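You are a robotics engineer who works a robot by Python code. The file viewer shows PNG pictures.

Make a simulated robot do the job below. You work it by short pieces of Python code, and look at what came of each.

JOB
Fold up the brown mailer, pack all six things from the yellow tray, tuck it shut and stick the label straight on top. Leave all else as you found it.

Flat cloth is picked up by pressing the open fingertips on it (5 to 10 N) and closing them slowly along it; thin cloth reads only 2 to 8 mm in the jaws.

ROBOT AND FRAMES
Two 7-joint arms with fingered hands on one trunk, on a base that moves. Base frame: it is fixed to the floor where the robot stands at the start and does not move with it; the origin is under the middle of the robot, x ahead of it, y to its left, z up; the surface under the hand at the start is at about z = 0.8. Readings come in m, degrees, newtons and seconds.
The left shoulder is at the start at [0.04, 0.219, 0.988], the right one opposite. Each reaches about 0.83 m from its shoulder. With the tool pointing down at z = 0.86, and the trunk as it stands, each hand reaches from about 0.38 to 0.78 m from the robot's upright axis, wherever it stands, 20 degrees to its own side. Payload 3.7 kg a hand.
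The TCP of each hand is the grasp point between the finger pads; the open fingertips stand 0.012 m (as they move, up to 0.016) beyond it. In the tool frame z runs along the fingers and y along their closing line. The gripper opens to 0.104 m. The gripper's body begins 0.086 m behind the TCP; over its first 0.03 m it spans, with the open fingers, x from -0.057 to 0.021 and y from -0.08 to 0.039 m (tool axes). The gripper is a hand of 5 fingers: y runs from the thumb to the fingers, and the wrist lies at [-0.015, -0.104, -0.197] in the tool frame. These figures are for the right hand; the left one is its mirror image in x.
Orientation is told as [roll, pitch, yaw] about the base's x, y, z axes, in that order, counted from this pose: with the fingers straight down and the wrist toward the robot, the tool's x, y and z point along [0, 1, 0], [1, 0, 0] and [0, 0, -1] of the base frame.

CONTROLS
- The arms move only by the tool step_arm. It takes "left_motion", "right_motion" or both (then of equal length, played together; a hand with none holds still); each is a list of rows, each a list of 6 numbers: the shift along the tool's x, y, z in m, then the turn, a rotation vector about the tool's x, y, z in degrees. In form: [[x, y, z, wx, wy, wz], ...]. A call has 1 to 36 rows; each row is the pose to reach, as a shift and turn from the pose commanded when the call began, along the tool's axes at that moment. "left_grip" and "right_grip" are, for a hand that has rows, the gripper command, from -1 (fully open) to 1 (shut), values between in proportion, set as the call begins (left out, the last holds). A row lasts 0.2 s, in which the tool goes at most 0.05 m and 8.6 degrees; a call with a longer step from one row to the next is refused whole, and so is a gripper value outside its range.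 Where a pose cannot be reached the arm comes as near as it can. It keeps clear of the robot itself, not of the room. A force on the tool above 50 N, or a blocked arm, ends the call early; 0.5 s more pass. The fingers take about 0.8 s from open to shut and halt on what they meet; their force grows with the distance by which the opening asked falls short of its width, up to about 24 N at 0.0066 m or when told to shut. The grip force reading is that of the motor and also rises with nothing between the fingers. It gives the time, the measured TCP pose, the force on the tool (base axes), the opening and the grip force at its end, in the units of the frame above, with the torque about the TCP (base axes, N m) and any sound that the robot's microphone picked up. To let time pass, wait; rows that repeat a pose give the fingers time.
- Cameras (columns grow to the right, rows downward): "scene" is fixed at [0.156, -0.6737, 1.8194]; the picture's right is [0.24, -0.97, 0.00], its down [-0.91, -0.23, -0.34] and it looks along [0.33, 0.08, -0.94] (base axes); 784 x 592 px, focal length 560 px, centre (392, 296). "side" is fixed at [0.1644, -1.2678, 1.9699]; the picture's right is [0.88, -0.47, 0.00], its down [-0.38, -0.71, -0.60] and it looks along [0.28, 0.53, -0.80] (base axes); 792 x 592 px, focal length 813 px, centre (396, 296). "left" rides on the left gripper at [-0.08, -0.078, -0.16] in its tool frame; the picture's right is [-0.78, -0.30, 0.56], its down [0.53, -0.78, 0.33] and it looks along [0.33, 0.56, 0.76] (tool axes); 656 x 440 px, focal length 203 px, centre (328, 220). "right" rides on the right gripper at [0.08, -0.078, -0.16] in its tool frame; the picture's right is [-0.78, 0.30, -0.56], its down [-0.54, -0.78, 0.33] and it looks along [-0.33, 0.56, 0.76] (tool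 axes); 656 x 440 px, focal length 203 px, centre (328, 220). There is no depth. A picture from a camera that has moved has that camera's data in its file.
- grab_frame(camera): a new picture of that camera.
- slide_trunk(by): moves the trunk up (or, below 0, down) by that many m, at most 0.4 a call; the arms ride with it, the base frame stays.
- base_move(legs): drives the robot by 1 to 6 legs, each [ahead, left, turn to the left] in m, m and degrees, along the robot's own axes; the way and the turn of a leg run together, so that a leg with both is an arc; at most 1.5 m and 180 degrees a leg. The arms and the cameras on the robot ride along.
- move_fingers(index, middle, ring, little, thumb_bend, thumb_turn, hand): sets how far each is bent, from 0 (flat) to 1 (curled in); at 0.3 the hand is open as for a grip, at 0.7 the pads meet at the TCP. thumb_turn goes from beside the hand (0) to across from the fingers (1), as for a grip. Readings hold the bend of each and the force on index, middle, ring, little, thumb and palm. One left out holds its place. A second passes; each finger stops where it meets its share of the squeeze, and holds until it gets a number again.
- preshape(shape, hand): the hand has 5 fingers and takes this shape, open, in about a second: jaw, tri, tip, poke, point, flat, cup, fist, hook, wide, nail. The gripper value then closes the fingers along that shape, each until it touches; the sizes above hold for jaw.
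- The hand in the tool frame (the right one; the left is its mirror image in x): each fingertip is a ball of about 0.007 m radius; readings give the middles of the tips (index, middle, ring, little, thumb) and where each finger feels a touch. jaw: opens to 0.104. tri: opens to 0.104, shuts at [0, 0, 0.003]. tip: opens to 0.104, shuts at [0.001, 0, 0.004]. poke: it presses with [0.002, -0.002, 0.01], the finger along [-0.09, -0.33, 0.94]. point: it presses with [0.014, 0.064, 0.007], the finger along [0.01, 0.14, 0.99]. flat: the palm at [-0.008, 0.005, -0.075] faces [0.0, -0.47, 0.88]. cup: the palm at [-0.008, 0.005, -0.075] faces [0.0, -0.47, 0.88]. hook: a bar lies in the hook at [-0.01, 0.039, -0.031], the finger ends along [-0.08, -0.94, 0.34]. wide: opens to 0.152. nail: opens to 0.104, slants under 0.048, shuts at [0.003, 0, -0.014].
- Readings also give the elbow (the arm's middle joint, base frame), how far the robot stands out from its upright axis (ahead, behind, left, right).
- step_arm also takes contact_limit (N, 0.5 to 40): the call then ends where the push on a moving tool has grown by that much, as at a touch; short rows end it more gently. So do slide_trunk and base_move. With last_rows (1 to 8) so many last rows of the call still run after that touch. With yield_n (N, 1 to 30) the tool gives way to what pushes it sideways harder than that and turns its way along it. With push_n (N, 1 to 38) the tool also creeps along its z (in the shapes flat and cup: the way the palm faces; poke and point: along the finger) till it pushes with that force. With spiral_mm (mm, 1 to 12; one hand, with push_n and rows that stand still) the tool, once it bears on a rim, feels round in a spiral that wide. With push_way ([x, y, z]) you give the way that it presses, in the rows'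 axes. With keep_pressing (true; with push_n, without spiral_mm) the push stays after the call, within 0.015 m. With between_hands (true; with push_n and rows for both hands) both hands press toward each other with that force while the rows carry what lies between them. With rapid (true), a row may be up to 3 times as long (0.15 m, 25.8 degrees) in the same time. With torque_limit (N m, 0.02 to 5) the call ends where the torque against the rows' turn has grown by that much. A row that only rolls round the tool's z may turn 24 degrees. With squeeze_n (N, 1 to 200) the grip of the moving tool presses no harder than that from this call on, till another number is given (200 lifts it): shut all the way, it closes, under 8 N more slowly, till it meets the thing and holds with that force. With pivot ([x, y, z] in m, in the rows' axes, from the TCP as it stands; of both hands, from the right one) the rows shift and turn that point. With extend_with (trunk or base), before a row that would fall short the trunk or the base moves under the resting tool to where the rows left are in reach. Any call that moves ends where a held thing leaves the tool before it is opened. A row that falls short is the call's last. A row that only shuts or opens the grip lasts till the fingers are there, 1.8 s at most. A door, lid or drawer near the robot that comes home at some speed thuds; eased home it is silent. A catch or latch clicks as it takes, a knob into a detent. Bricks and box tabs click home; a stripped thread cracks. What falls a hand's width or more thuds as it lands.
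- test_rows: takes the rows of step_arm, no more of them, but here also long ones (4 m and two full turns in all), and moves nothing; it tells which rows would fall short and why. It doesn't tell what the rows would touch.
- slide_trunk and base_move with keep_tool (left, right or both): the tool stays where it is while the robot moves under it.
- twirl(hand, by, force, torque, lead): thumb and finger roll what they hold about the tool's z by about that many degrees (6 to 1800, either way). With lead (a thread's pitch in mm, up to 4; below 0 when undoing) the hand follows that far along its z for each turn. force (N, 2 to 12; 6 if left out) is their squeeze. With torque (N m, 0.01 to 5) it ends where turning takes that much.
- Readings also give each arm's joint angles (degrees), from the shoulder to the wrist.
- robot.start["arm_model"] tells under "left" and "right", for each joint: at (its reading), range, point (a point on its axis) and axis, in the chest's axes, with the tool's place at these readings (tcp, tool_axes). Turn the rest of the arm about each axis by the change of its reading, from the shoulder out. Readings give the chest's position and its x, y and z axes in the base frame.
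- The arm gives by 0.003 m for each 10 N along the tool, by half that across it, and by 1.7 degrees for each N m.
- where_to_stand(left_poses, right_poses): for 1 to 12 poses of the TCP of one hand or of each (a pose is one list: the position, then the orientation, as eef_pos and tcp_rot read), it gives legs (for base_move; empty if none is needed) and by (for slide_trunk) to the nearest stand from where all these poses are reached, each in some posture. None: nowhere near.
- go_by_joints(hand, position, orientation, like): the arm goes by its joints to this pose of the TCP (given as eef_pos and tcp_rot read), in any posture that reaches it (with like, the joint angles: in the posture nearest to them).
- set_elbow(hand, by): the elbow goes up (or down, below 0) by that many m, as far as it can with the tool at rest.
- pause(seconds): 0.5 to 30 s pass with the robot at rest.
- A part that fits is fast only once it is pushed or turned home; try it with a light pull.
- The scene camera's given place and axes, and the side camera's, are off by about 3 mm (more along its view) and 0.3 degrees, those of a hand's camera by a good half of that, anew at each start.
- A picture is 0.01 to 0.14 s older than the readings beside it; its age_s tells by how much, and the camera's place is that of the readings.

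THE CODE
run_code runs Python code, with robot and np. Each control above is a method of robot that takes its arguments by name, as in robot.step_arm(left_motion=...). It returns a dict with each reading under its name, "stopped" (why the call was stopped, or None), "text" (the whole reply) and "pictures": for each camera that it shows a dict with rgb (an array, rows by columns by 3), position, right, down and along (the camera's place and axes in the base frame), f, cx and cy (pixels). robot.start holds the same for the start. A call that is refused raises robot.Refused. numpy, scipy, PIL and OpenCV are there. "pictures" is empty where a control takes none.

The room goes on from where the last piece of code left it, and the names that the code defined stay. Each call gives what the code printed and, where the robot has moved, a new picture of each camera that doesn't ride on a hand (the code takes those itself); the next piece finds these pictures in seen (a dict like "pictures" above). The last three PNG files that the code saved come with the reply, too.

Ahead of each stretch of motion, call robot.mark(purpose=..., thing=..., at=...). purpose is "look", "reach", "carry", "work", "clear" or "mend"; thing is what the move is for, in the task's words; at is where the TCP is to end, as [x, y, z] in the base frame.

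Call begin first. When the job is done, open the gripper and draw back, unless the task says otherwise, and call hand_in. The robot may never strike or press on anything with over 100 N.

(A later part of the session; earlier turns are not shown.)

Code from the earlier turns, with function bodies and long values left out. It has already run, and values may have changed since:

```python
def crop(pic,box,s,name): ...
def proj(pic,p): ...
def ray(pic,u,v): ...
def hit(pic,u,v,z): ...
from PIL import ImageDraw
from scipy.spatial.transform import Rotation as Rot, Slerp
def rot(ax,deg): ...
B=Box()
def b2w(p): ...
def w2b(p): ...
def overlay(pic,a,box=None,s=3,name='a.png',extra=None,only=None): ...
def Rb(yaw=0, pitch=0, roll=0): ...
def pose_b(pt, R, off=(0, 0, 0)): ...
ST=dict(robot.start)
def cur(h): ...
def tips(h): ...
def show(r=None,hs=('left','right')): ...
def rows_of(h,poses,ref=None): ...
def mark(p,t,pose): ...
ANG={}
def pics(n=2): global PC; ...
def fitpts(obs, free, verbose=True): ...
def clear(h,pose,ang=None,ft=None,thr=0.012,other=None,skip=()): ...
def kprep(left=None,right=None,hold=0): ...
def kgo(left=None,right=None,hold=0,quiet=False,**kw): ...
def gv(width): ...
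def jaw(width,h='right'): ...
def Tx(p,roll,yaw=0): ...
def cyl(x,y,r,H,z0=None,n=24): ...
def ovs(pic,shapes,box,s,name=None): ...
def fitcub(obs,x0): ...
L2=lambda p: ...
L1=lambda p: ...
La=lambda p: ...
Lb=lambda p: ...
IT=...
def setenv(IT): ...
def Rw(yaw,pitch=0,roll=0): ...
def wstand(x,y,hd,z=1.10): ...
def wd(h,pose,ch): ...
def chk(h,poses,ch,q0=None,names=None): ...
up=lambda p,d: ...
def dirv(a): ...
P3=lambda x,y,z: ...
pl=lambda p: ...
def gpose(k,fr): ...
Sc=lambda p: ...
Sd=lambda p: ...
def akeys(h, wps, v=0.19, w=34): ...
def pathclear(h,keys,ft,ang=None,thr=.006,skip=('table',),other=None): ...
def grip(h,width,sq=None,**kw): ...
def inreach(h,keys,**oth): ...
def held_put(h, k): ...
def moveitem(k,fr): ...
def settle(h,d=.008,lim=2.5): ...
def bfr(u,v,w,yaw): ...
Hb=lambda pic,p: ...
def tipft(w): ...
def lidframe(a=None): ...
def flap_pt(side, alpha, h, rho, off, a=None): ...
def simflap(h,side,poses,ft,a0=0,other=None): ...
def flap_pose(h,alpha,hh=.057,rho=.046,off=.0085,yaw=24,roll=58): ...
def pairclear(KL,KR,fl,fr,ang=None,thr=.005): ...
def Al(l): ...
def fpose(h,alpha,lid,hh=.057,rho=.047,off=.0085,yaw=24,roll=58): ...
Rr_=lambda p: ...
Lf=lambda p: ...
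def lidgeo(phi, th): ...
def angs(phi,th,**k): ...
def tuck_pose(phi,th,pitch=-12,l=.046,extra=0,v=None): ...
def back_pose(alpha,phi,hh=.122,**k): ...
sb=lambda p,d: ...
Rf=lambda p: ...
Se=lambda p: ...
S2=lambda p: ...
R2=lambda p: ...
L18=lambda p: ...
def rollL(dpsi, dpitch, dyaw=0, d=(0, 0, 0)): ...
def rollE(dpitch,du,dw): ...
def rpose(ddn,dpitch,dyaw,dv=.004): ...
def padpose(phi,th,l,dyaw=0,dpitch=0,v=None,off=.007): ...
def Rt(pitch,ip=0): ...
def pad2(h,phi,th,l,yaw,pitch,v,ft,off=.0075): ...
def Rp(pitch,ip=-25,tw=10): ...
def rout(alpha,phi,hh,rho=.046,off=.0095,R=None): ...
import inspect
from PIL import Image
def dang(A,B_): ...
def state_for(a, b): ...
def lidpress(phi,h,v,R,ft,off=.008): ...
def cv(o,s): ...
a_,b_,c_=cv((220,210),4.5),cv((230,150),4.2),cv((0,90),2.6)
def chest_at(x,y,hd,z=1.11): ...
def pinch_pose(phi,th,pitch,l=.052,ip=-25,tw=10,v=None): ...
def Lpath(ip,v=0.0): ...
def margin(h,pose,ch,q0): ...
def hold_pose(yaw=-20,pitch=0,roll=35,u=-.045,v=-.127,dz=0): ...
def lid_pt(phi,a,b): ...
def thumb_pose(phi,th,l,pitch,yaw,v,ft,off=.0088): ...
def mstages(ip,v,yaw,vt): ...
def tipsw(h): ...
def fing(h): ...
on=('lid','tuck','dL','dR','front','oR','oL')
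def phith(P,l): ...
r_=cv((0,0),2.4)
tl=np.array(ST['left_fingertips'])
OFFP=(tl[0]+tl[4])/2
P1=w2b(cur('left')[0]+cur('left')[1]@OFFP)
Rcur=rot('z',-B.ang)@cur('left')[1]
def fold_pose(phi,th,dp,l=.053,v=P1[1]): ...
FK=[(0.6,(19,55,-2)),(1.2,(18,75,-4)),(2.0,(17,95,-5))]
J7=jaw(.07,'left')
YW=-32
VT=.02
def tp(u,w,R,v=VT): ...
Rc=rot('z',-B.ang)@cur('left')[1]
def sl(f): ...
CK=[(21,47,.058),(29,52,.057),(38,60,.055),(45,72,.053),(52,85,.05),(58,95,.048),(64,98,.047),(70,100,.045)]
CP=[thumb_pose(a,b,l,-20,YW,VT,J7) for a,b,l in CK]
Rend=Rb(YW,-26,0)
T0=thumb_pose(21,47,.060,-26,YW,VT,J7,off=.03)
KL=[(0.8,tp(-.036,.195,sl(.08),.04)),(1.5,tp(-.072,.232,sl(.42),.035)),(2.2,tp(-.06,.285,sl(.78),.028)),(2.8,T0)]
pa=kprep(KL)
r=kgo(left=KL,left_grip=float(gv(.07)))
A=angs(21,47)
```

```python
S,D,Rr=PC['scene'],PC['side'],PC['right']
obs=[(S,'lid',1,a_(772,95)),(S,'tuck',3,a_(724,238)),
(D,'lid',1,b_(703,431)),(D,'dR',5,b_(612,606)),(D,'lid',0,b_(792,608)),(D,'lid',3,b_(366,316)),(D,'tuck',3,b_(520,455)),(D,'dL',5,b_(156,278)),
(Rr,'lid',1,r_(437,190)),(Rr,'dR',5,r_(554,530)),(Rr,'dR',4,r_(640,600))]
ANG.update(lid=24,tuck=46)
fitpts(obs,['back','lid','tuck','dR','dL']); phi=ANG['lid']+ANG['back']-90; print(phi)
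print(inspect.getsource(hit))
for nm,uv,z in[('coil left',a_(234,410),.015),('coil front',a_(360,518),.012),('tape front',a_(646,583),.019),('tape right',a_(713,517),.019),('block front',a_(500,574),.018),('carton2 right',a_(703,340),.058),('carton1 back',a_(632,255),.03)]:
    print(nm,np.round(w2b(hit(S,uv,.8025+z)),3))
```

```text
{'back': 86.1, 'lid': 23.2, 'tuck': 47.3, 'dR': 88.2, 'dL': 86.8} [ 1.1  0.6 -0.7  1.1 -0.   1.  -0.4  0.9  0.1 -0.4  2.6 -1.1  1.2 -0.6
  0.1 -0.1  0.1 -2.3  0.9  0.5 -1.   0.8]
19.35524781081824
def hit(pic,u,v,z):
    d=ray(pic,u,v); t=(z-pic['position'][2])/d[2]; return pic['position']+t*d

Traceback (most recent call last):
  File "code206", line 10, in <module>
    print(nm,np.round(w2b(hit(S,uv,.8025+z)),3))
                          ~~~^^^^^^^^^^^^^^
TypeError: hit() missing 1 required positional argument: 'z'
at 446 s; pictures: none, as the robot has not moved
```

```python
for nm,uv,z in[('coil left',a_(234,410),.015),('coil front',a_(360,518),.012),('tape front',a_(646,583),.019),('tape right',a_(713,517),.019),('block front',a_(500,574),.018),('carton2 right',a_(703,340),.058),('carton1 back',a_(632,255),.03)]:
    print(nm,np.round(w2b(hit(S,*uv,.8025+z)),3))
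J7=np.array(ST['left_fingertips'])
CK=[(0.6,(19.5,47.5,.058)),(1.1,(29,53,.058)),(1.6,(38,61,.056)),(2.1,(45,73,.054)),(2.6,(52,86,.051)),(3.3,(58,96,.049))]
KL=[(t,thumb_pose(a,b,l,-26,YW,VT,J7)) for t,(a,b,l) in CK]
for (t,k),(t,p) in zip(CK,KL): print(k,np.round(w2b(p[0]+p[1]@J7[4]),3),clear('left',p,angs(k[0],k[1]),J7,thr=.014,other=(cur('right'),None)))
pa=kprep(KL); r=robot.test_rows(left_motion=rows_of('left',pa['left'])); print(r['text'].split('\n')[0])
```

```text
coil left [0.02  0.114 0.015]
coil front [-0.032  0.064  0.012]
tape front [-0.074 -0.053  0.019]
tape right [-0.049 -0.083  0.019]
block front [-0.064  0.007  0.018]
carton2 right [ 0.014 -0.085  0.058]
carton1 back [ 0.067 -0.059  0.03 ]
(19.5, 47.5, 0.058) [-0.016  0.02   0.261] tuck:{'thumbtip': 0, 'thumb': 6}
(29, 53, 0.058) [-0.047  0.02   0.236] tuck:{'thumbtip': -1, 'thumb': 9}
(38, 61, 0.056) [-0.069  0.02   0.205] tuck:{'thumbtip': 0, 'thumb': 11}
(45, 73, 0.054) [-0.079  0.02   0.174] lid:{'indextip': 12} tuck:{'thumbtip': 0, 'indextip': 12, 'thumb': 12}
(52, 86, 0.051) [-0.081  0.02   0.145] lid:{'indextip': 7, 'middletip': 13} tuck:{'thumbtip': 0, 'thumb': 11, 'indextip': 13}
(58, 96, 0.049) [-0.08   0.02   0.122] lid:{'indextip': 5, 'middletip': 9} tuck:{'thumbtip': -1, 'thumb': 10}
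every row is in reach
at 446 s; pictures: scene, side
```

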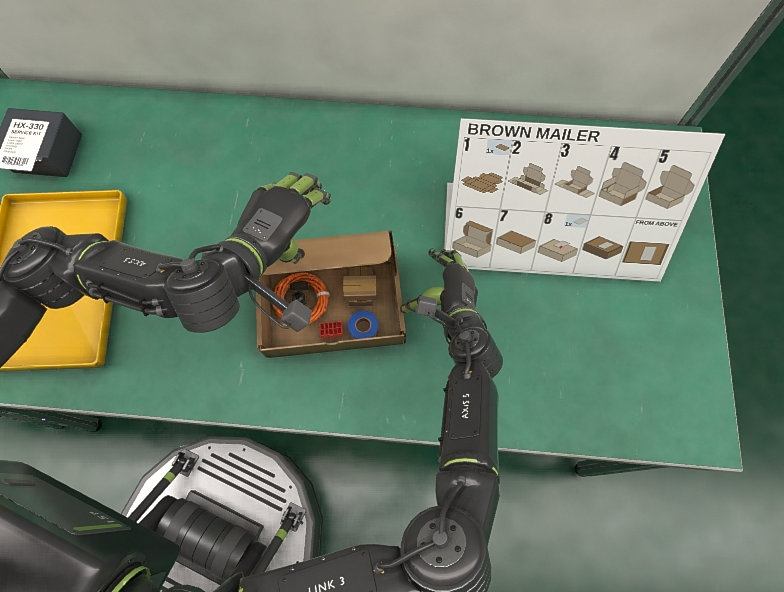

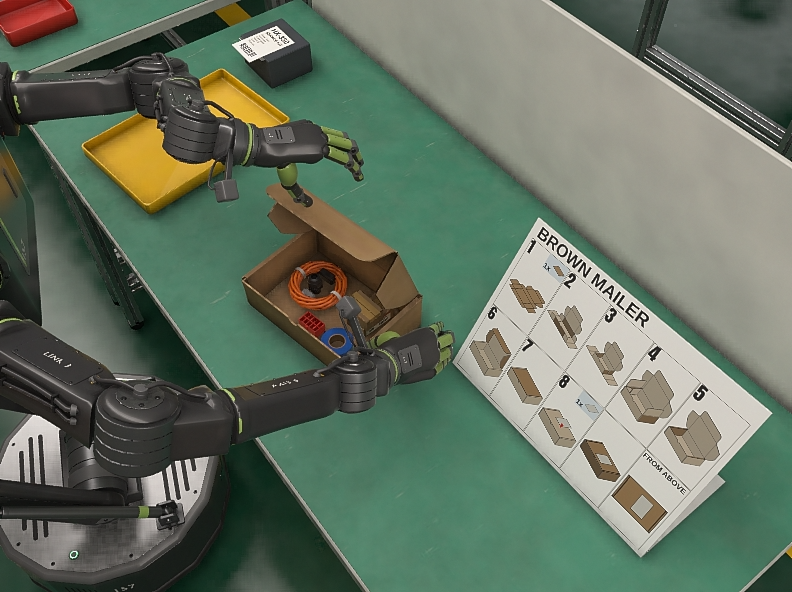

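```python
print({k:v for k,v in IT.items() if k in('coil','tape')} if isinstance(IT,dict) else IT)
pics(4); S,D,Rr,Lc=[PC[k] for k in('scene','side','right','left')]
def ring(c,r,w,n=48): a=np.linspace(0,2*np.pi,n); return b2w(np.c_[c[0]+r*np.cos(a),c[1]+r*np.sin(a),np.full(n,w)])
def lines(pic,Ls,box,s,name):
    im=Image.fromarray(pic['rgb']).crop(box); im=im.resize((int(im.width*s),int(im.height*s)),Image.BICUBIC); d=ImageDraw.Draw(im,'RGBA')
    for X,col in Ls:
        X=np.array(X)
        if np.any((X-pic['position'])@pic['along']<0.01): continue
        d.line([tuple(x) for x in (proj(pic,X)-box[:2])*s],fill=col)
    if name: im.save(name)
    return im
cy,ye,mg=(0,255,255,200),(255,255,0,220),(255,0,255,200)
floor=b2w(np.array([[-.083,-.1205,.0013],[.083,-.1205,.0013],[.083,.1205,.0013],[-.083,.1205,.0013],[-.083,-.1205,.0013]]))
Ls=[(floor,ye),(ring((.021,.063),.051,.010),cy),(ring((-.049,-.056),.0275,.020),mg)]
lines(S,Ls,(255,255,415,365),6,'a.png'); lines(Rr,Ls,(40,250,320,440),3.6,'b.png'); lines(Lc,Ls,(250,200,520,440),3.6,'c.png')
```

```text
{'tape': array([[ 0.39103727, -0.43359568,  0.8217    ],
       [ 0.39013975, -0.42673626,  0.8217    ],
       [ 0.38749746, -0.42034286,  0.8217    ],
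       [ 0.38329048, -0.41485119,  0.8217    ],
       [ 0.37780549, -0.4106355 ,  0.8217    ],
       [ 0.3714163 , -0.40798306,  0.8217    ],
       [ 0.36455831, -0.40707466,  0.8217    ],
       [ 0.35769889, -0.40797218,  0.8217    ],
       [ 0.3513055 , -0.41061447,  0.8217    ],
       [ 0.34581383, -0.41482145,  0.8217    ],
       [ 0.34159813, -0.42030644,  0.8217    ],
       [ 0.3389457 , -0.42669563,  0.8217    ],
       [ 0.33803729, -0.43355362,  0.8217    ],
       [ 0.33893481, -0.44041304,  0.8217    ],
       [ 0.3415771 , -0.44680643,  0.8217    ],
       [ 0.34578409, -0.4522981 ,  0.8217    ],
       [ 0.35126908, -0.4565138 ,  0.8217    ],
       [ 0.35765827, -0.45916623,  0.8217    ],
       [ 0.36451625, -0.46007464,  0.8217    ],
       [ 0.37137567, -0.45917712,  0.8217    ],
       [ 0.37776907, -0.45653483,  0.8217    ],
       [ 0.38326074, -0.45232784,  0.8217    ],
       [ 0.38747643, -0.44684285,  0.8217    ],
       [ 0.39012887, -0.44045366,  0.8217    ],
       [ 0.39103727, -0.43359568,  0.8017    ],
       [ 0.39013975, -0.42673626,  0.8017    ],
       [ 0.38749746, -0.42034286,  0.8017    ],
       [ 0.38329048, -0.41485119,  0.8017    ],
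       [ 0.37780549, -0.4106355 ,  0.8017    ],
       [ 0.3714163 , -0.40798306,  0.8017    ],
       [ 0.36455831, -0.40707466,  0.8017    ],
       [ 0.35769889, -0.40797218,  0.8017    ],
       [ 0.3513055 , -0.41061447,  0.8017    ],
       [ 0.34581383, -0.41482145,  0.8017    ],
       [ 0.34159813, -0.42030644,  0.8017    ],
       [ 0.3389457 , -0.42669563,  0.8017    ],
       [ 0.33803729, -0.43355362,  0.8017    ],
       [ 0.33893481, -0.44041304,  0.8017    ],
       [ 0.3415771 , -0.44680643,  0.8017    ],
       [ 0.34578409, -0.4522981 ,  0.8017    ],
       [ 0.35126908, -0.4565138 ,  0.8017    ],
       [ 0.35765827, -0.45916623,  0.8017    ],
       [ 0.36451625, -0.46007464,  0.8017    ],
       [ 0.37137567, -0.45917712,  0.8017    ],
       [ 0.37776907, -0.45653483,  0.8017    ],
       [ 0.38326074, -0.45232784,  0.8017    ],
       [ 0.38747643, -0.44684285,  0.8017    ],
       [ 0.39012887, -0.44045366,  0.8017    ]]), 'coil': array([[ 0.5167189 , -0.35556856,  0.8237    ],
       [ 0.51131587, -0.34311543,  0.8237    ],
       [ 0.50287384, -0.33248504,  0.8237    ],
       [ 0.49196811, -0.32440183,  0.8237    ],
       [ 0.4793419 , -0.31941665,  0.8237    ],
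       [ 0.46585566, -0.31786925,  0.8237    ],
       [ 0.45242846, -0.31986507,  0.8237    ],
       [ 0.43997533, -0.32526809,  0.8237    ],
       [ 0.42934494, -0.33371013,  0.8237    ],
       [ 0.42126173, -0.34461585,  0.8237    ],
       [ 0.41627655, -0.35724206,  0.8237    ],
       [ 0.41472915, -0.3707283 ,  0.8237    ],
       [ 0.41672497, -0.38415551,  0.8237    ],
       [ 0.422128  , -0.39660863,  0.8237    ],
       [ 0.43057003, -0.40723903,  0.8237    ],
       [ 0.44147575, -0.41532224,  0.8237    ],
       [ 0.45410196, -0.42030741,  0.8237    ],
       [ 0.4675882 , -0.42185482,  0.8237    ],
       [ 0.48101541, -0.419859  ,  0.8237    ],
       [ 0.49346853, -0.41445597,  0.8237    ],
       [ 0.50409893, -0.40601394,  0.8237    ],
       [ 0.51218214, -0.39510821,  0.8237    ],
       [ 0.51716731, -0.382482  ,  0.8237    ],
       [ 0.51871472, -0.36899576,  0.8237    ],
       [ 0.5167189 , -0.35556856,  0.8017    ],
       [ 0.51131587, -0.34311543,  0.8017    ],
       [ 0.50287384, -0.33248504,  0.8017    ],
       [ 0.49196811, -0.32440183,  0.8017    ],
       [ 0.4793419 , -0.31941665,  0.8017    ],
       [ 0.46585566, -0.31786925,  0.8017    ],
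       [ 0.45242846, -0.31986507,  0.8017    ],
       [ 0.43997533, -0.32526809,  0.8017    ],
       [ 0.42934494, -0.33371013,  0.8017    ],
       [ 0.42126173, -0.34461585,  0.8017    ],
       [ 0.41627655, -0.35724206,  0.8017    ],
       [ 0.41472915, -0.3707283 ,  0.8017    ],
       [ 0.41672497, -0.38415551,  0.8017    ],
       [ 0.422128  , -0.39660863,  0.8017    ],
       [ 0.43057003, -0.40723903,  0.8017    ],
       [ 0.44147575, -0.41532224,  0.8017    ],
       [ 0.45410196, -0.42030741,  0.8017    ],
       [ 0.4675882 , -0.42185482,  0.8017    ],
       [ 0.48101541, -0.419859  ,  0.8017    ],
       [ 0.49346853, -0.41445597,  0.8017    ],
       [ 0.50409893, -0.40601394,  0.8017    ],
       [ 0.51218214, -0.39510821,  0.8017    ],
       [ 0.51716731, -0.382482  ,  0.8017    ],
       [ 0.51871472, -0.36899576,  0.8017    ]])}
at 446 s; pictures: a.png, b.png, c.png
```

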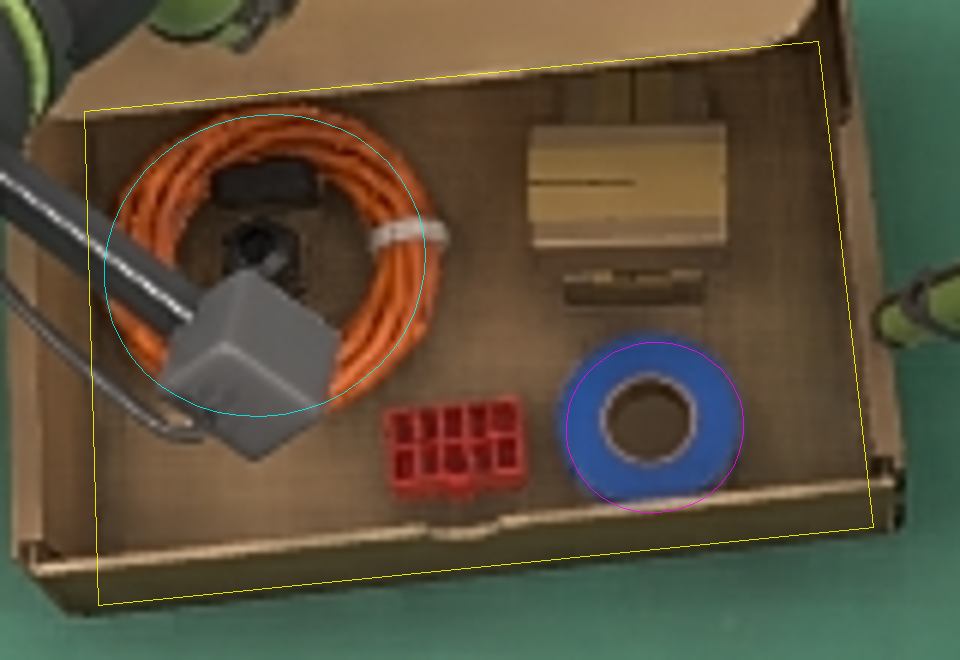

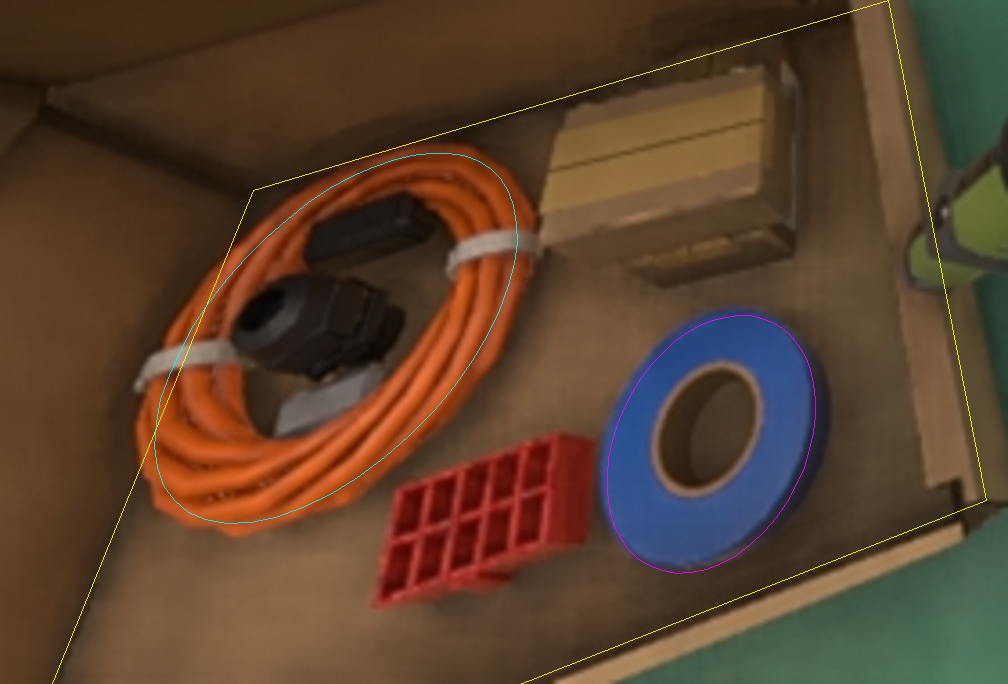

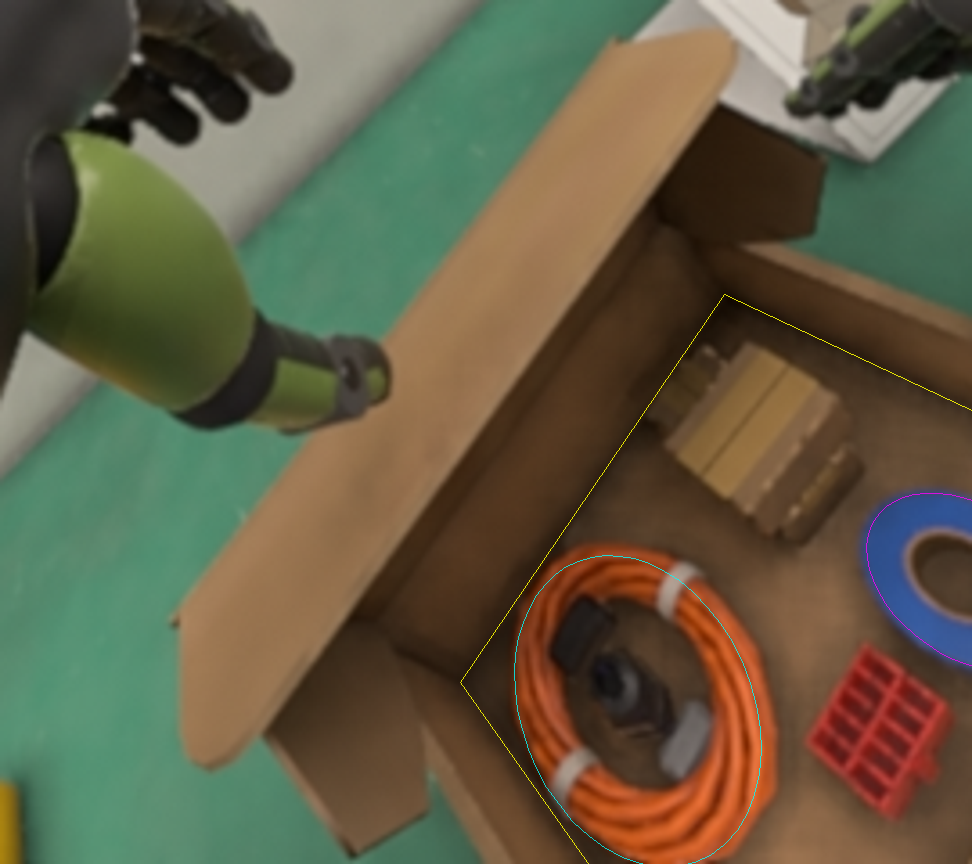

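```python
mark('work','tuck flap of the mailer',KL[-1][1])
r=kgo(left=KL); show(None,('right',)); fing('left'); fing('right')
pics(3)
A=angs(58,96)
overlay(PC['side'],A,(230,170,450,380),4.2,'b.png',only=on)
overlay(PC['right'],A,(0,130,400,440),2.4,'c.png',only=on)
overlay(PC['left'],A,(230,130,620,440),2.6,'a.png',only=on)
```

```text
stopped: None | t 449.8 | []
   ["left joints allow a turn about the tool's z of: [160.0, -40.0]"]
left tcp_b [-0.0486 -0.0015  0.1445] rpy_b [  0.1 -25.9 -32. ] F_b [-3.4  0.2  1.6] w 0.0719 ff [0.0, 0.0, 0.0, 0.0, 4.1, 0.0] q [ 86.  -8. -93.  91.  23. -96.  96.]
right tcp_b [ 0.0033 -0.1652  0.0857] rpy_b [ 42.   -3.3 -34.3] F_b [-0.7 -3.4  7. ] w 0.1028 ff [0.0, 0.0, 0.1, 0.1, 7.4, 0.0] q [ 100.   52. -126.   73.  -15.   20.  164.]
left bend [0.43, 0.43, 0.43, 0.43, 0.42, 0.99] touch [None, None, None, None, [-0.0772, 0.0213, 0.1153]] 
  tips [[-0.0182, -0.0275, 0.1592], [-0.009, -0.0137, 0.1589], [-0.0014, 0.0014, 0.1632], [0.003, 0.0165, 0.1757], [-0.0816, 0.0178, 0.1221]]
right bend [0.31, 0.3, 0.3, 0.3, 0.34, 0.86] touch [None, None, None, None, [-0.0471, -0.1279, 0.0753]] 
  tips [[0.0538, -0.1926, 0.0911], [0.0495, -0.2037, 0.0787], [0.0414, -0.216, 0.0706], [0.0256, -0.2348, 0.074], [-0.0424, -0.1314, 0.0825]]
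at 450 s; pictures: scene, side, b.png, c.png, a.png
```

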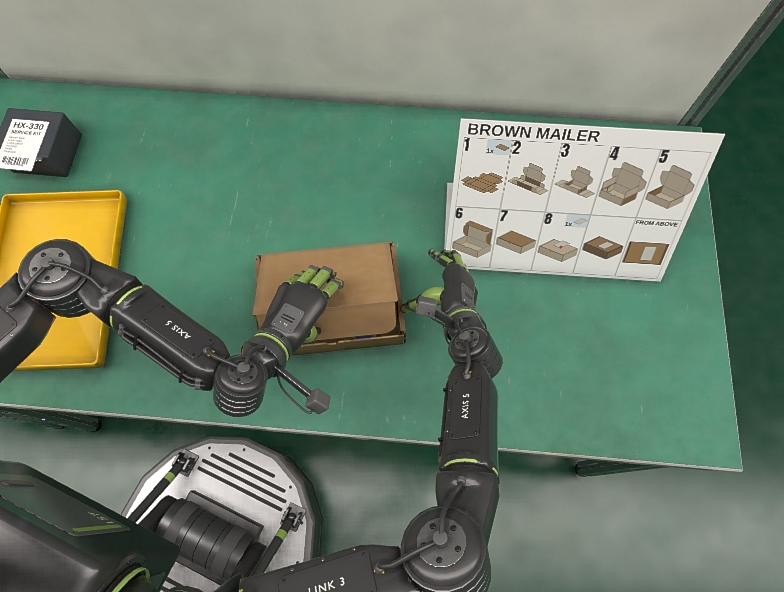

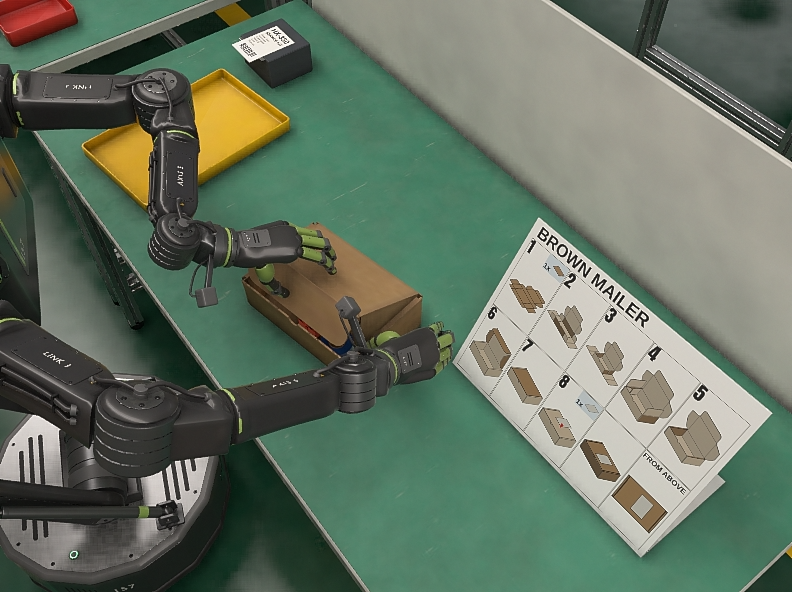

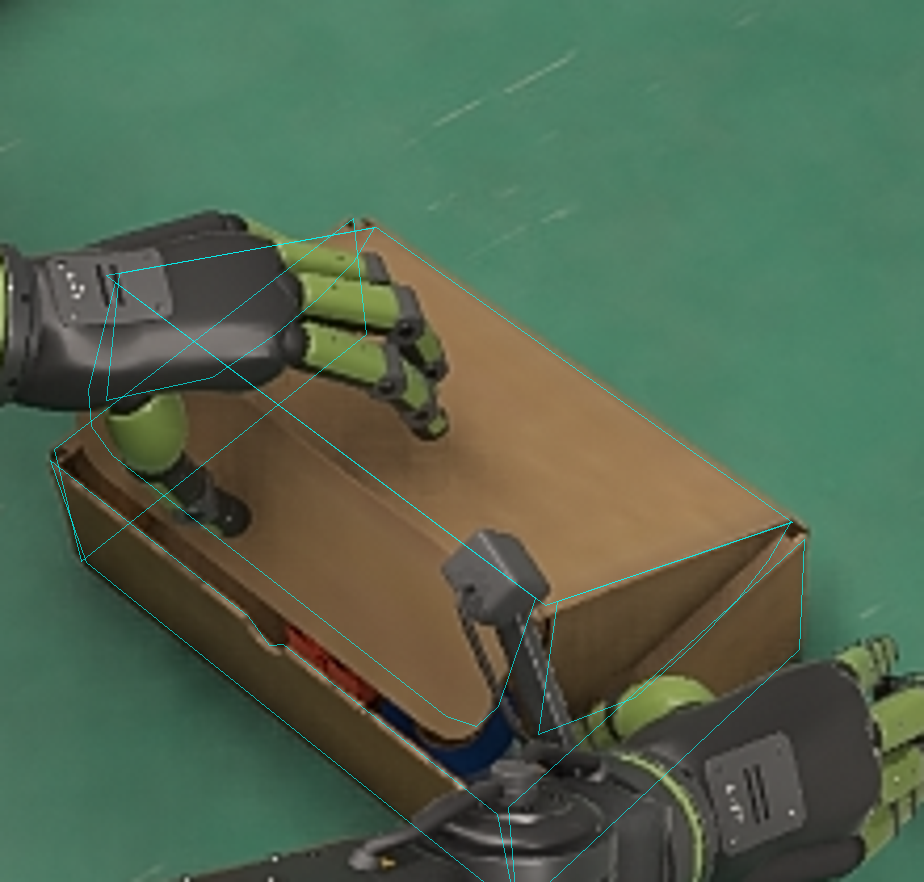

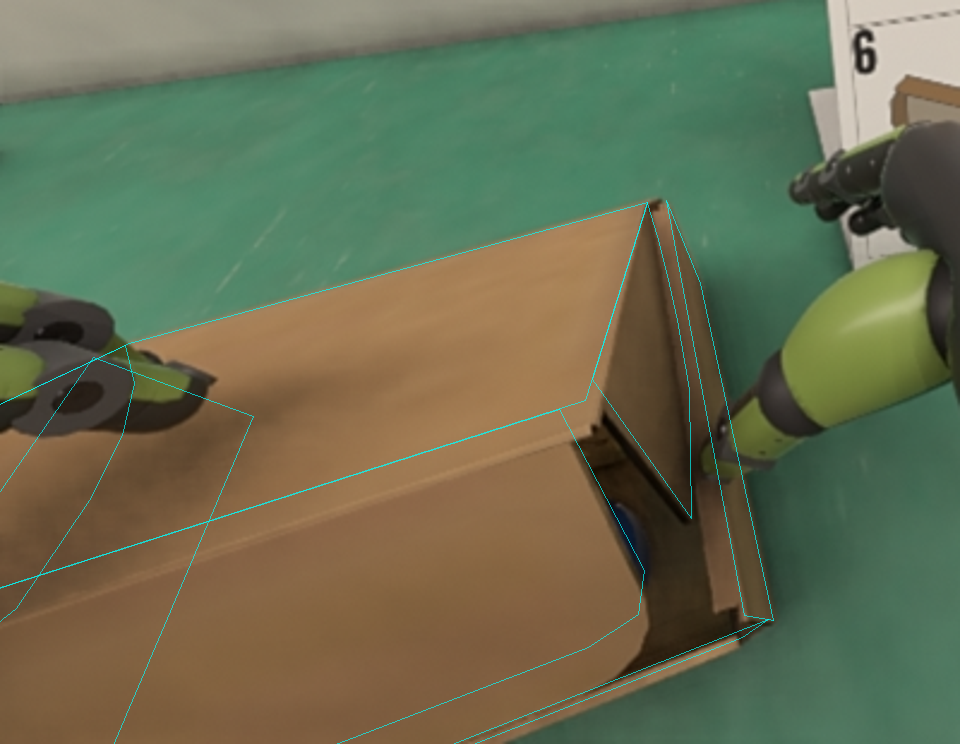

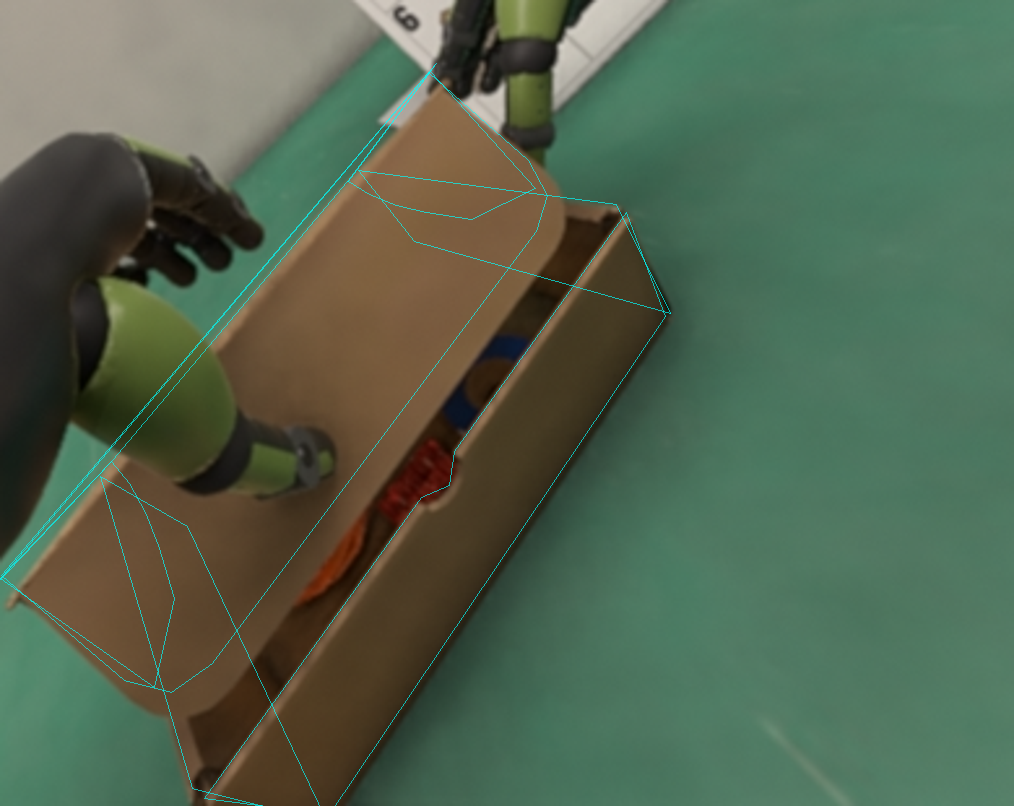

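```python
S,D,Rr,Lc=[PC[k] for k in('scene','side','right','left')]
crop(Lc,(230,150,510,440),3.4,'a.png'); crop(Rr,(130,280,340,440),4.8,'c.png'); crop(S,(245,285,415,365),6,'b.png')
```

```text
at 450 s; pictures: a.png, c.png, b.png
```

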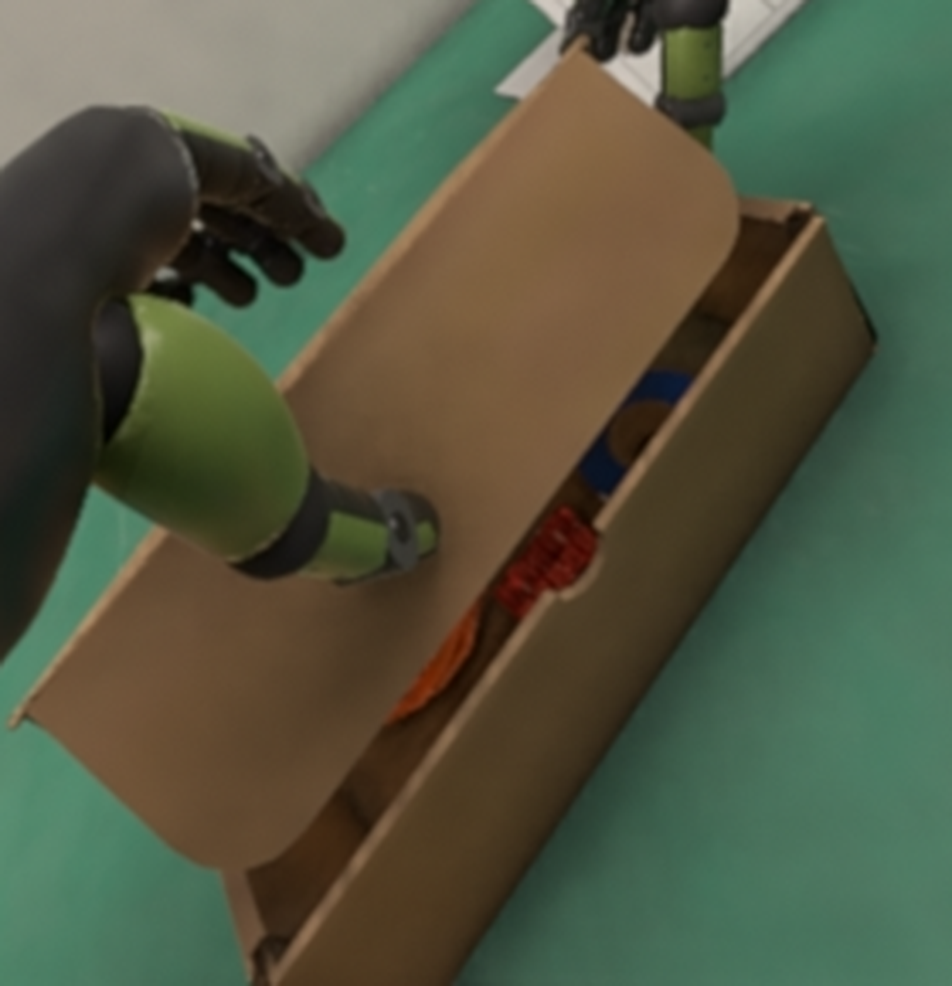

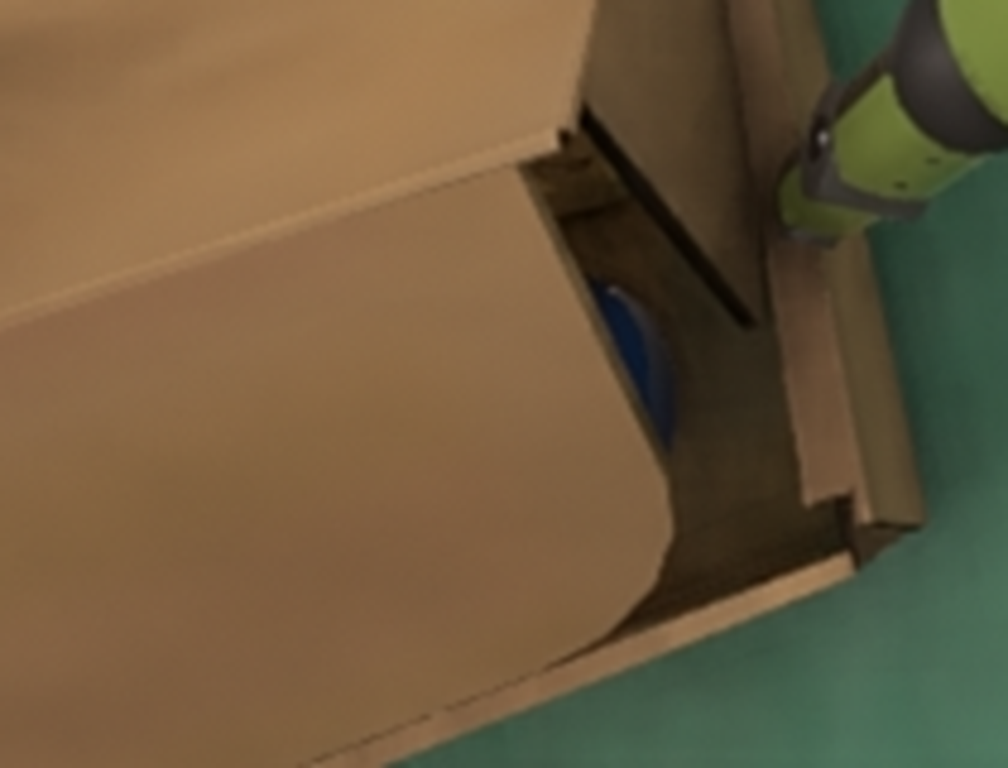

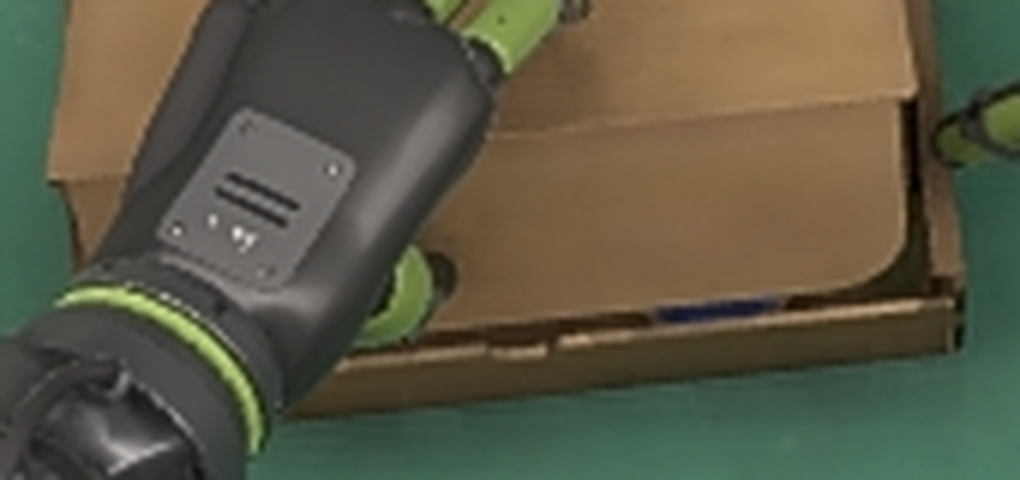

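```python
def uwline(obs):
    # lines along v: each pixel gives a ray in the (u,w) plane
    A=[];b=[]
    for pic,uv in obs:
        o=w2b(pic['position']); d=ray(pic,*uv)@rot('z',B.ang); n=np.array([d[2],-d[0]]); n/=np.linalg.norm(n); A.append(n); b.append(n@o[[0,2]])
    A=np.array(A);b=np.array(b); x=np.linalg.lstsq(A,b,rcond=None)[0]; return np.round(x,4),np.round((A@x-b)*1000,1)
l2,r2,s2=cv((230,150),3.4),cv((130,280),4.8),cv((245,285),6)
E=uwline([(Lc,l2(*p)) for p in[(700,292),(570,472),(400,705),(340,790)]]+[(Rr,r2(*p)) for p in[(550,668),(310,763)]]+[(S,s2(*p)) for p in[(850,289),(600,312),(430,330)]])
F=uwline([(Lc,l2(*p)) for p in[(760,290),(650,445),(480,665),(340,875)]]+[(Rr,r2(*p)) for p in[(845,553),(620,636),(320,765)]]+[(S,s2(*p)) for p in[(900,303),(620,328),(400,350)]])
K=uwline([(Lc,l2(*p)) for p in[(520,105),(330,320),(100,600)]]+[(Rr,r2(*p)) for p in[(555,133),(250,228)]]+[(S,s2(*p)) for p in[(910,93),(500,133),(55,178)]])
print('edge',E,'\nwall',F,'\ncrease',K)
for ph,th in[(60,92),(61,91),(61,93),(62,90)]:
    C,t,n=lidgeo(ph,th); print(ph,th,np.round(C,4),np.round(C+.07*t+.0013*n,4))
```

```text
edge (array([-0.0887,  0.0947]), array([ 0.6, -0. , -0.4, -0.8, -0.5, -0.5,  0.3,  0.8,  0.5])) 
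wall (array([-0.0881,  0.075 ]), array([-0.4, -0.8,  1.4, -0.7, -0.2,  0.4, -0.7, -0.2,  0.6,  0.6])) 
crease (array([-0.054 ,  0.1592]), array([-0.9,  1. , -0.1, -0.1,  0.3,  0.1,  0.1, -0.3]))
60 92 [-0.0534  0.1576] [-0.0874  0.0964]
61 91 [-0.0548  0.1551] [-0.0888  0.0939]
61 93 [-0.0548  0.1551] [-0.0866  0.0927]
62 90 [-0.0561  0.1526] [-0.0902  0.0914]
at 450 s; pictures: none, as the robot has not moved
```

```python
Tn=tips('left')[4]; Rn=rot('z',-B.ang)@cur('left')[1]; J7=np.array(ST['left_fingertips'])
def thm(phi,th,l): C,t,n=lidgeo(phi,th); return C+l*t+.0077*n
ref_=thm(60.3,91,.0438); print(Tn,ref_)
def tpose(uw,dp): return pose_b([uw[0],Tn[1],uw[1]],Rb(YW,-26+dp,0)@Rb(YW,-26,0).T@Rn,J7[4])
def gap(p,phi):
    X=w2b(p[0]+J7[:4]@p[1].T); f=np.radians(phi); return np.round((((X[:,[0,2]]-lid_pt(0,0,0))@np.array([np.cos(f),np.sin(f)]))-.0083)*1000,1)
EK=[(0.6,(62.5,96.5,.043),0),(1.1,(67,98.5,.0425),1.5),(1.6,(70.5,99.5,.042),3.5)]
KL=[(t,tpose(Tn[[0,2]]+thm(*k)-ref_,dp)) for t,k,dp in EK]
for (t,k,dp),(t,p) in zip(EK,KL): print(k,np.round(w2b(p[0]+p[1]@J7[4]),4),gap(p,k[0]),clear('left',p,angs(k[0],k[1]),J7,thr=.008))
mark('work','tuck flap of the mailer',KL[-1][1])
r=kgo(left=KL); show(None,('right',)); fing('left'); fing('right')
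pics(3); S,D,Rr,Lc=[PC[k] for k in('scene','side','right','left')]
crop(Lc,(230,130,540,440),3.2,'a.png'); crop(Rr,(130,280,340,440),4.8,'c.png'); crop(S,(245,235,415,365),6,'b.png')
```

```text
[-0.08160449  0.01781907  0.12213314] [-0.08157742  0.1221092 ]
(62.5, 96.5, 0.043) [-0.0794  0.0178  0.1139] [10.3 14.3 21.6 34.8] tuck:{'thumbtip': -2, 'thumb': 7}
(67, 98.5, 0.0425) [-0.0804  0.0178  0.1004] [ 5.9  9.2 16.1 29.7] lid:{'indextip': 5} tuck:{'thumbtip': -2, 'thumb': 6}
(70.5, 99.5, 0.042) [-0.0809  0.0178  0.0902] [ 1.2  4.  10.7 24.4] front:{'thumbtip': 8} lid:{'indextip': 1, 'middletip': 3} tuck:{'thumbtip': -2, 'thumb': 5}
stopped: None | t 451.9 | []
   ["left joints allow a turn about the tool's z of: [160.0, -40.0]"]
left tcp_b [-0.0478 -0.0013  0.1105] rpy_b [ -0.2 -22.6 -32. ] F_b [-3.3  0.2  1.9] w 0.0716 ff [0.0, 0.0, 0.1, 0.0, 3.9, 0.1] q [ 80.  -8. -92.  89.  21. -94.  93.]
right tcp_b [ 0.0031 -0.1653  0.086 ] rpy_b [ 41.8  -3.2 -34.4] F_b [-0.  -2.4  7.4] w 0.0978 ff [0.0, 0.0, 0.0, 0.0, 8.3, 0.1] q [ 100.   52. -127.   73.  -15.   20.  164.]
left bend [0.43, 0.43, 0.43, 0.43, 0.42, 0.99] touch [None, None, None, None, [-0.0746, 0.0191, 0.0891]] 
  tips [[-0.0168, -0.0277, 0.123], [-0.0076, -0.0138, 0.1226], [0.0002, 0.0011, 0.1268], [0.0054, 0.0159, 0.1395], [-0.0806, 0.0197, 0.0908]]
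right bend [0.31, 0.3, 0.3, 0.3, 0.34, 0.87] touch [None, None, None, None, [-0.0473, -0.1285, 0.0758]] 
  tips [[0.0537, -0.1927, 0.0913], [0.0493, -0.2039, 0.079], [0.0411, -0.2161, 0.0709], [0.0253, -0.235, 0.0744], [-0.0429, -0.1334, 0.0818]]
at 452 s; pictures: scene, side, a.png, c.png, b.png
```

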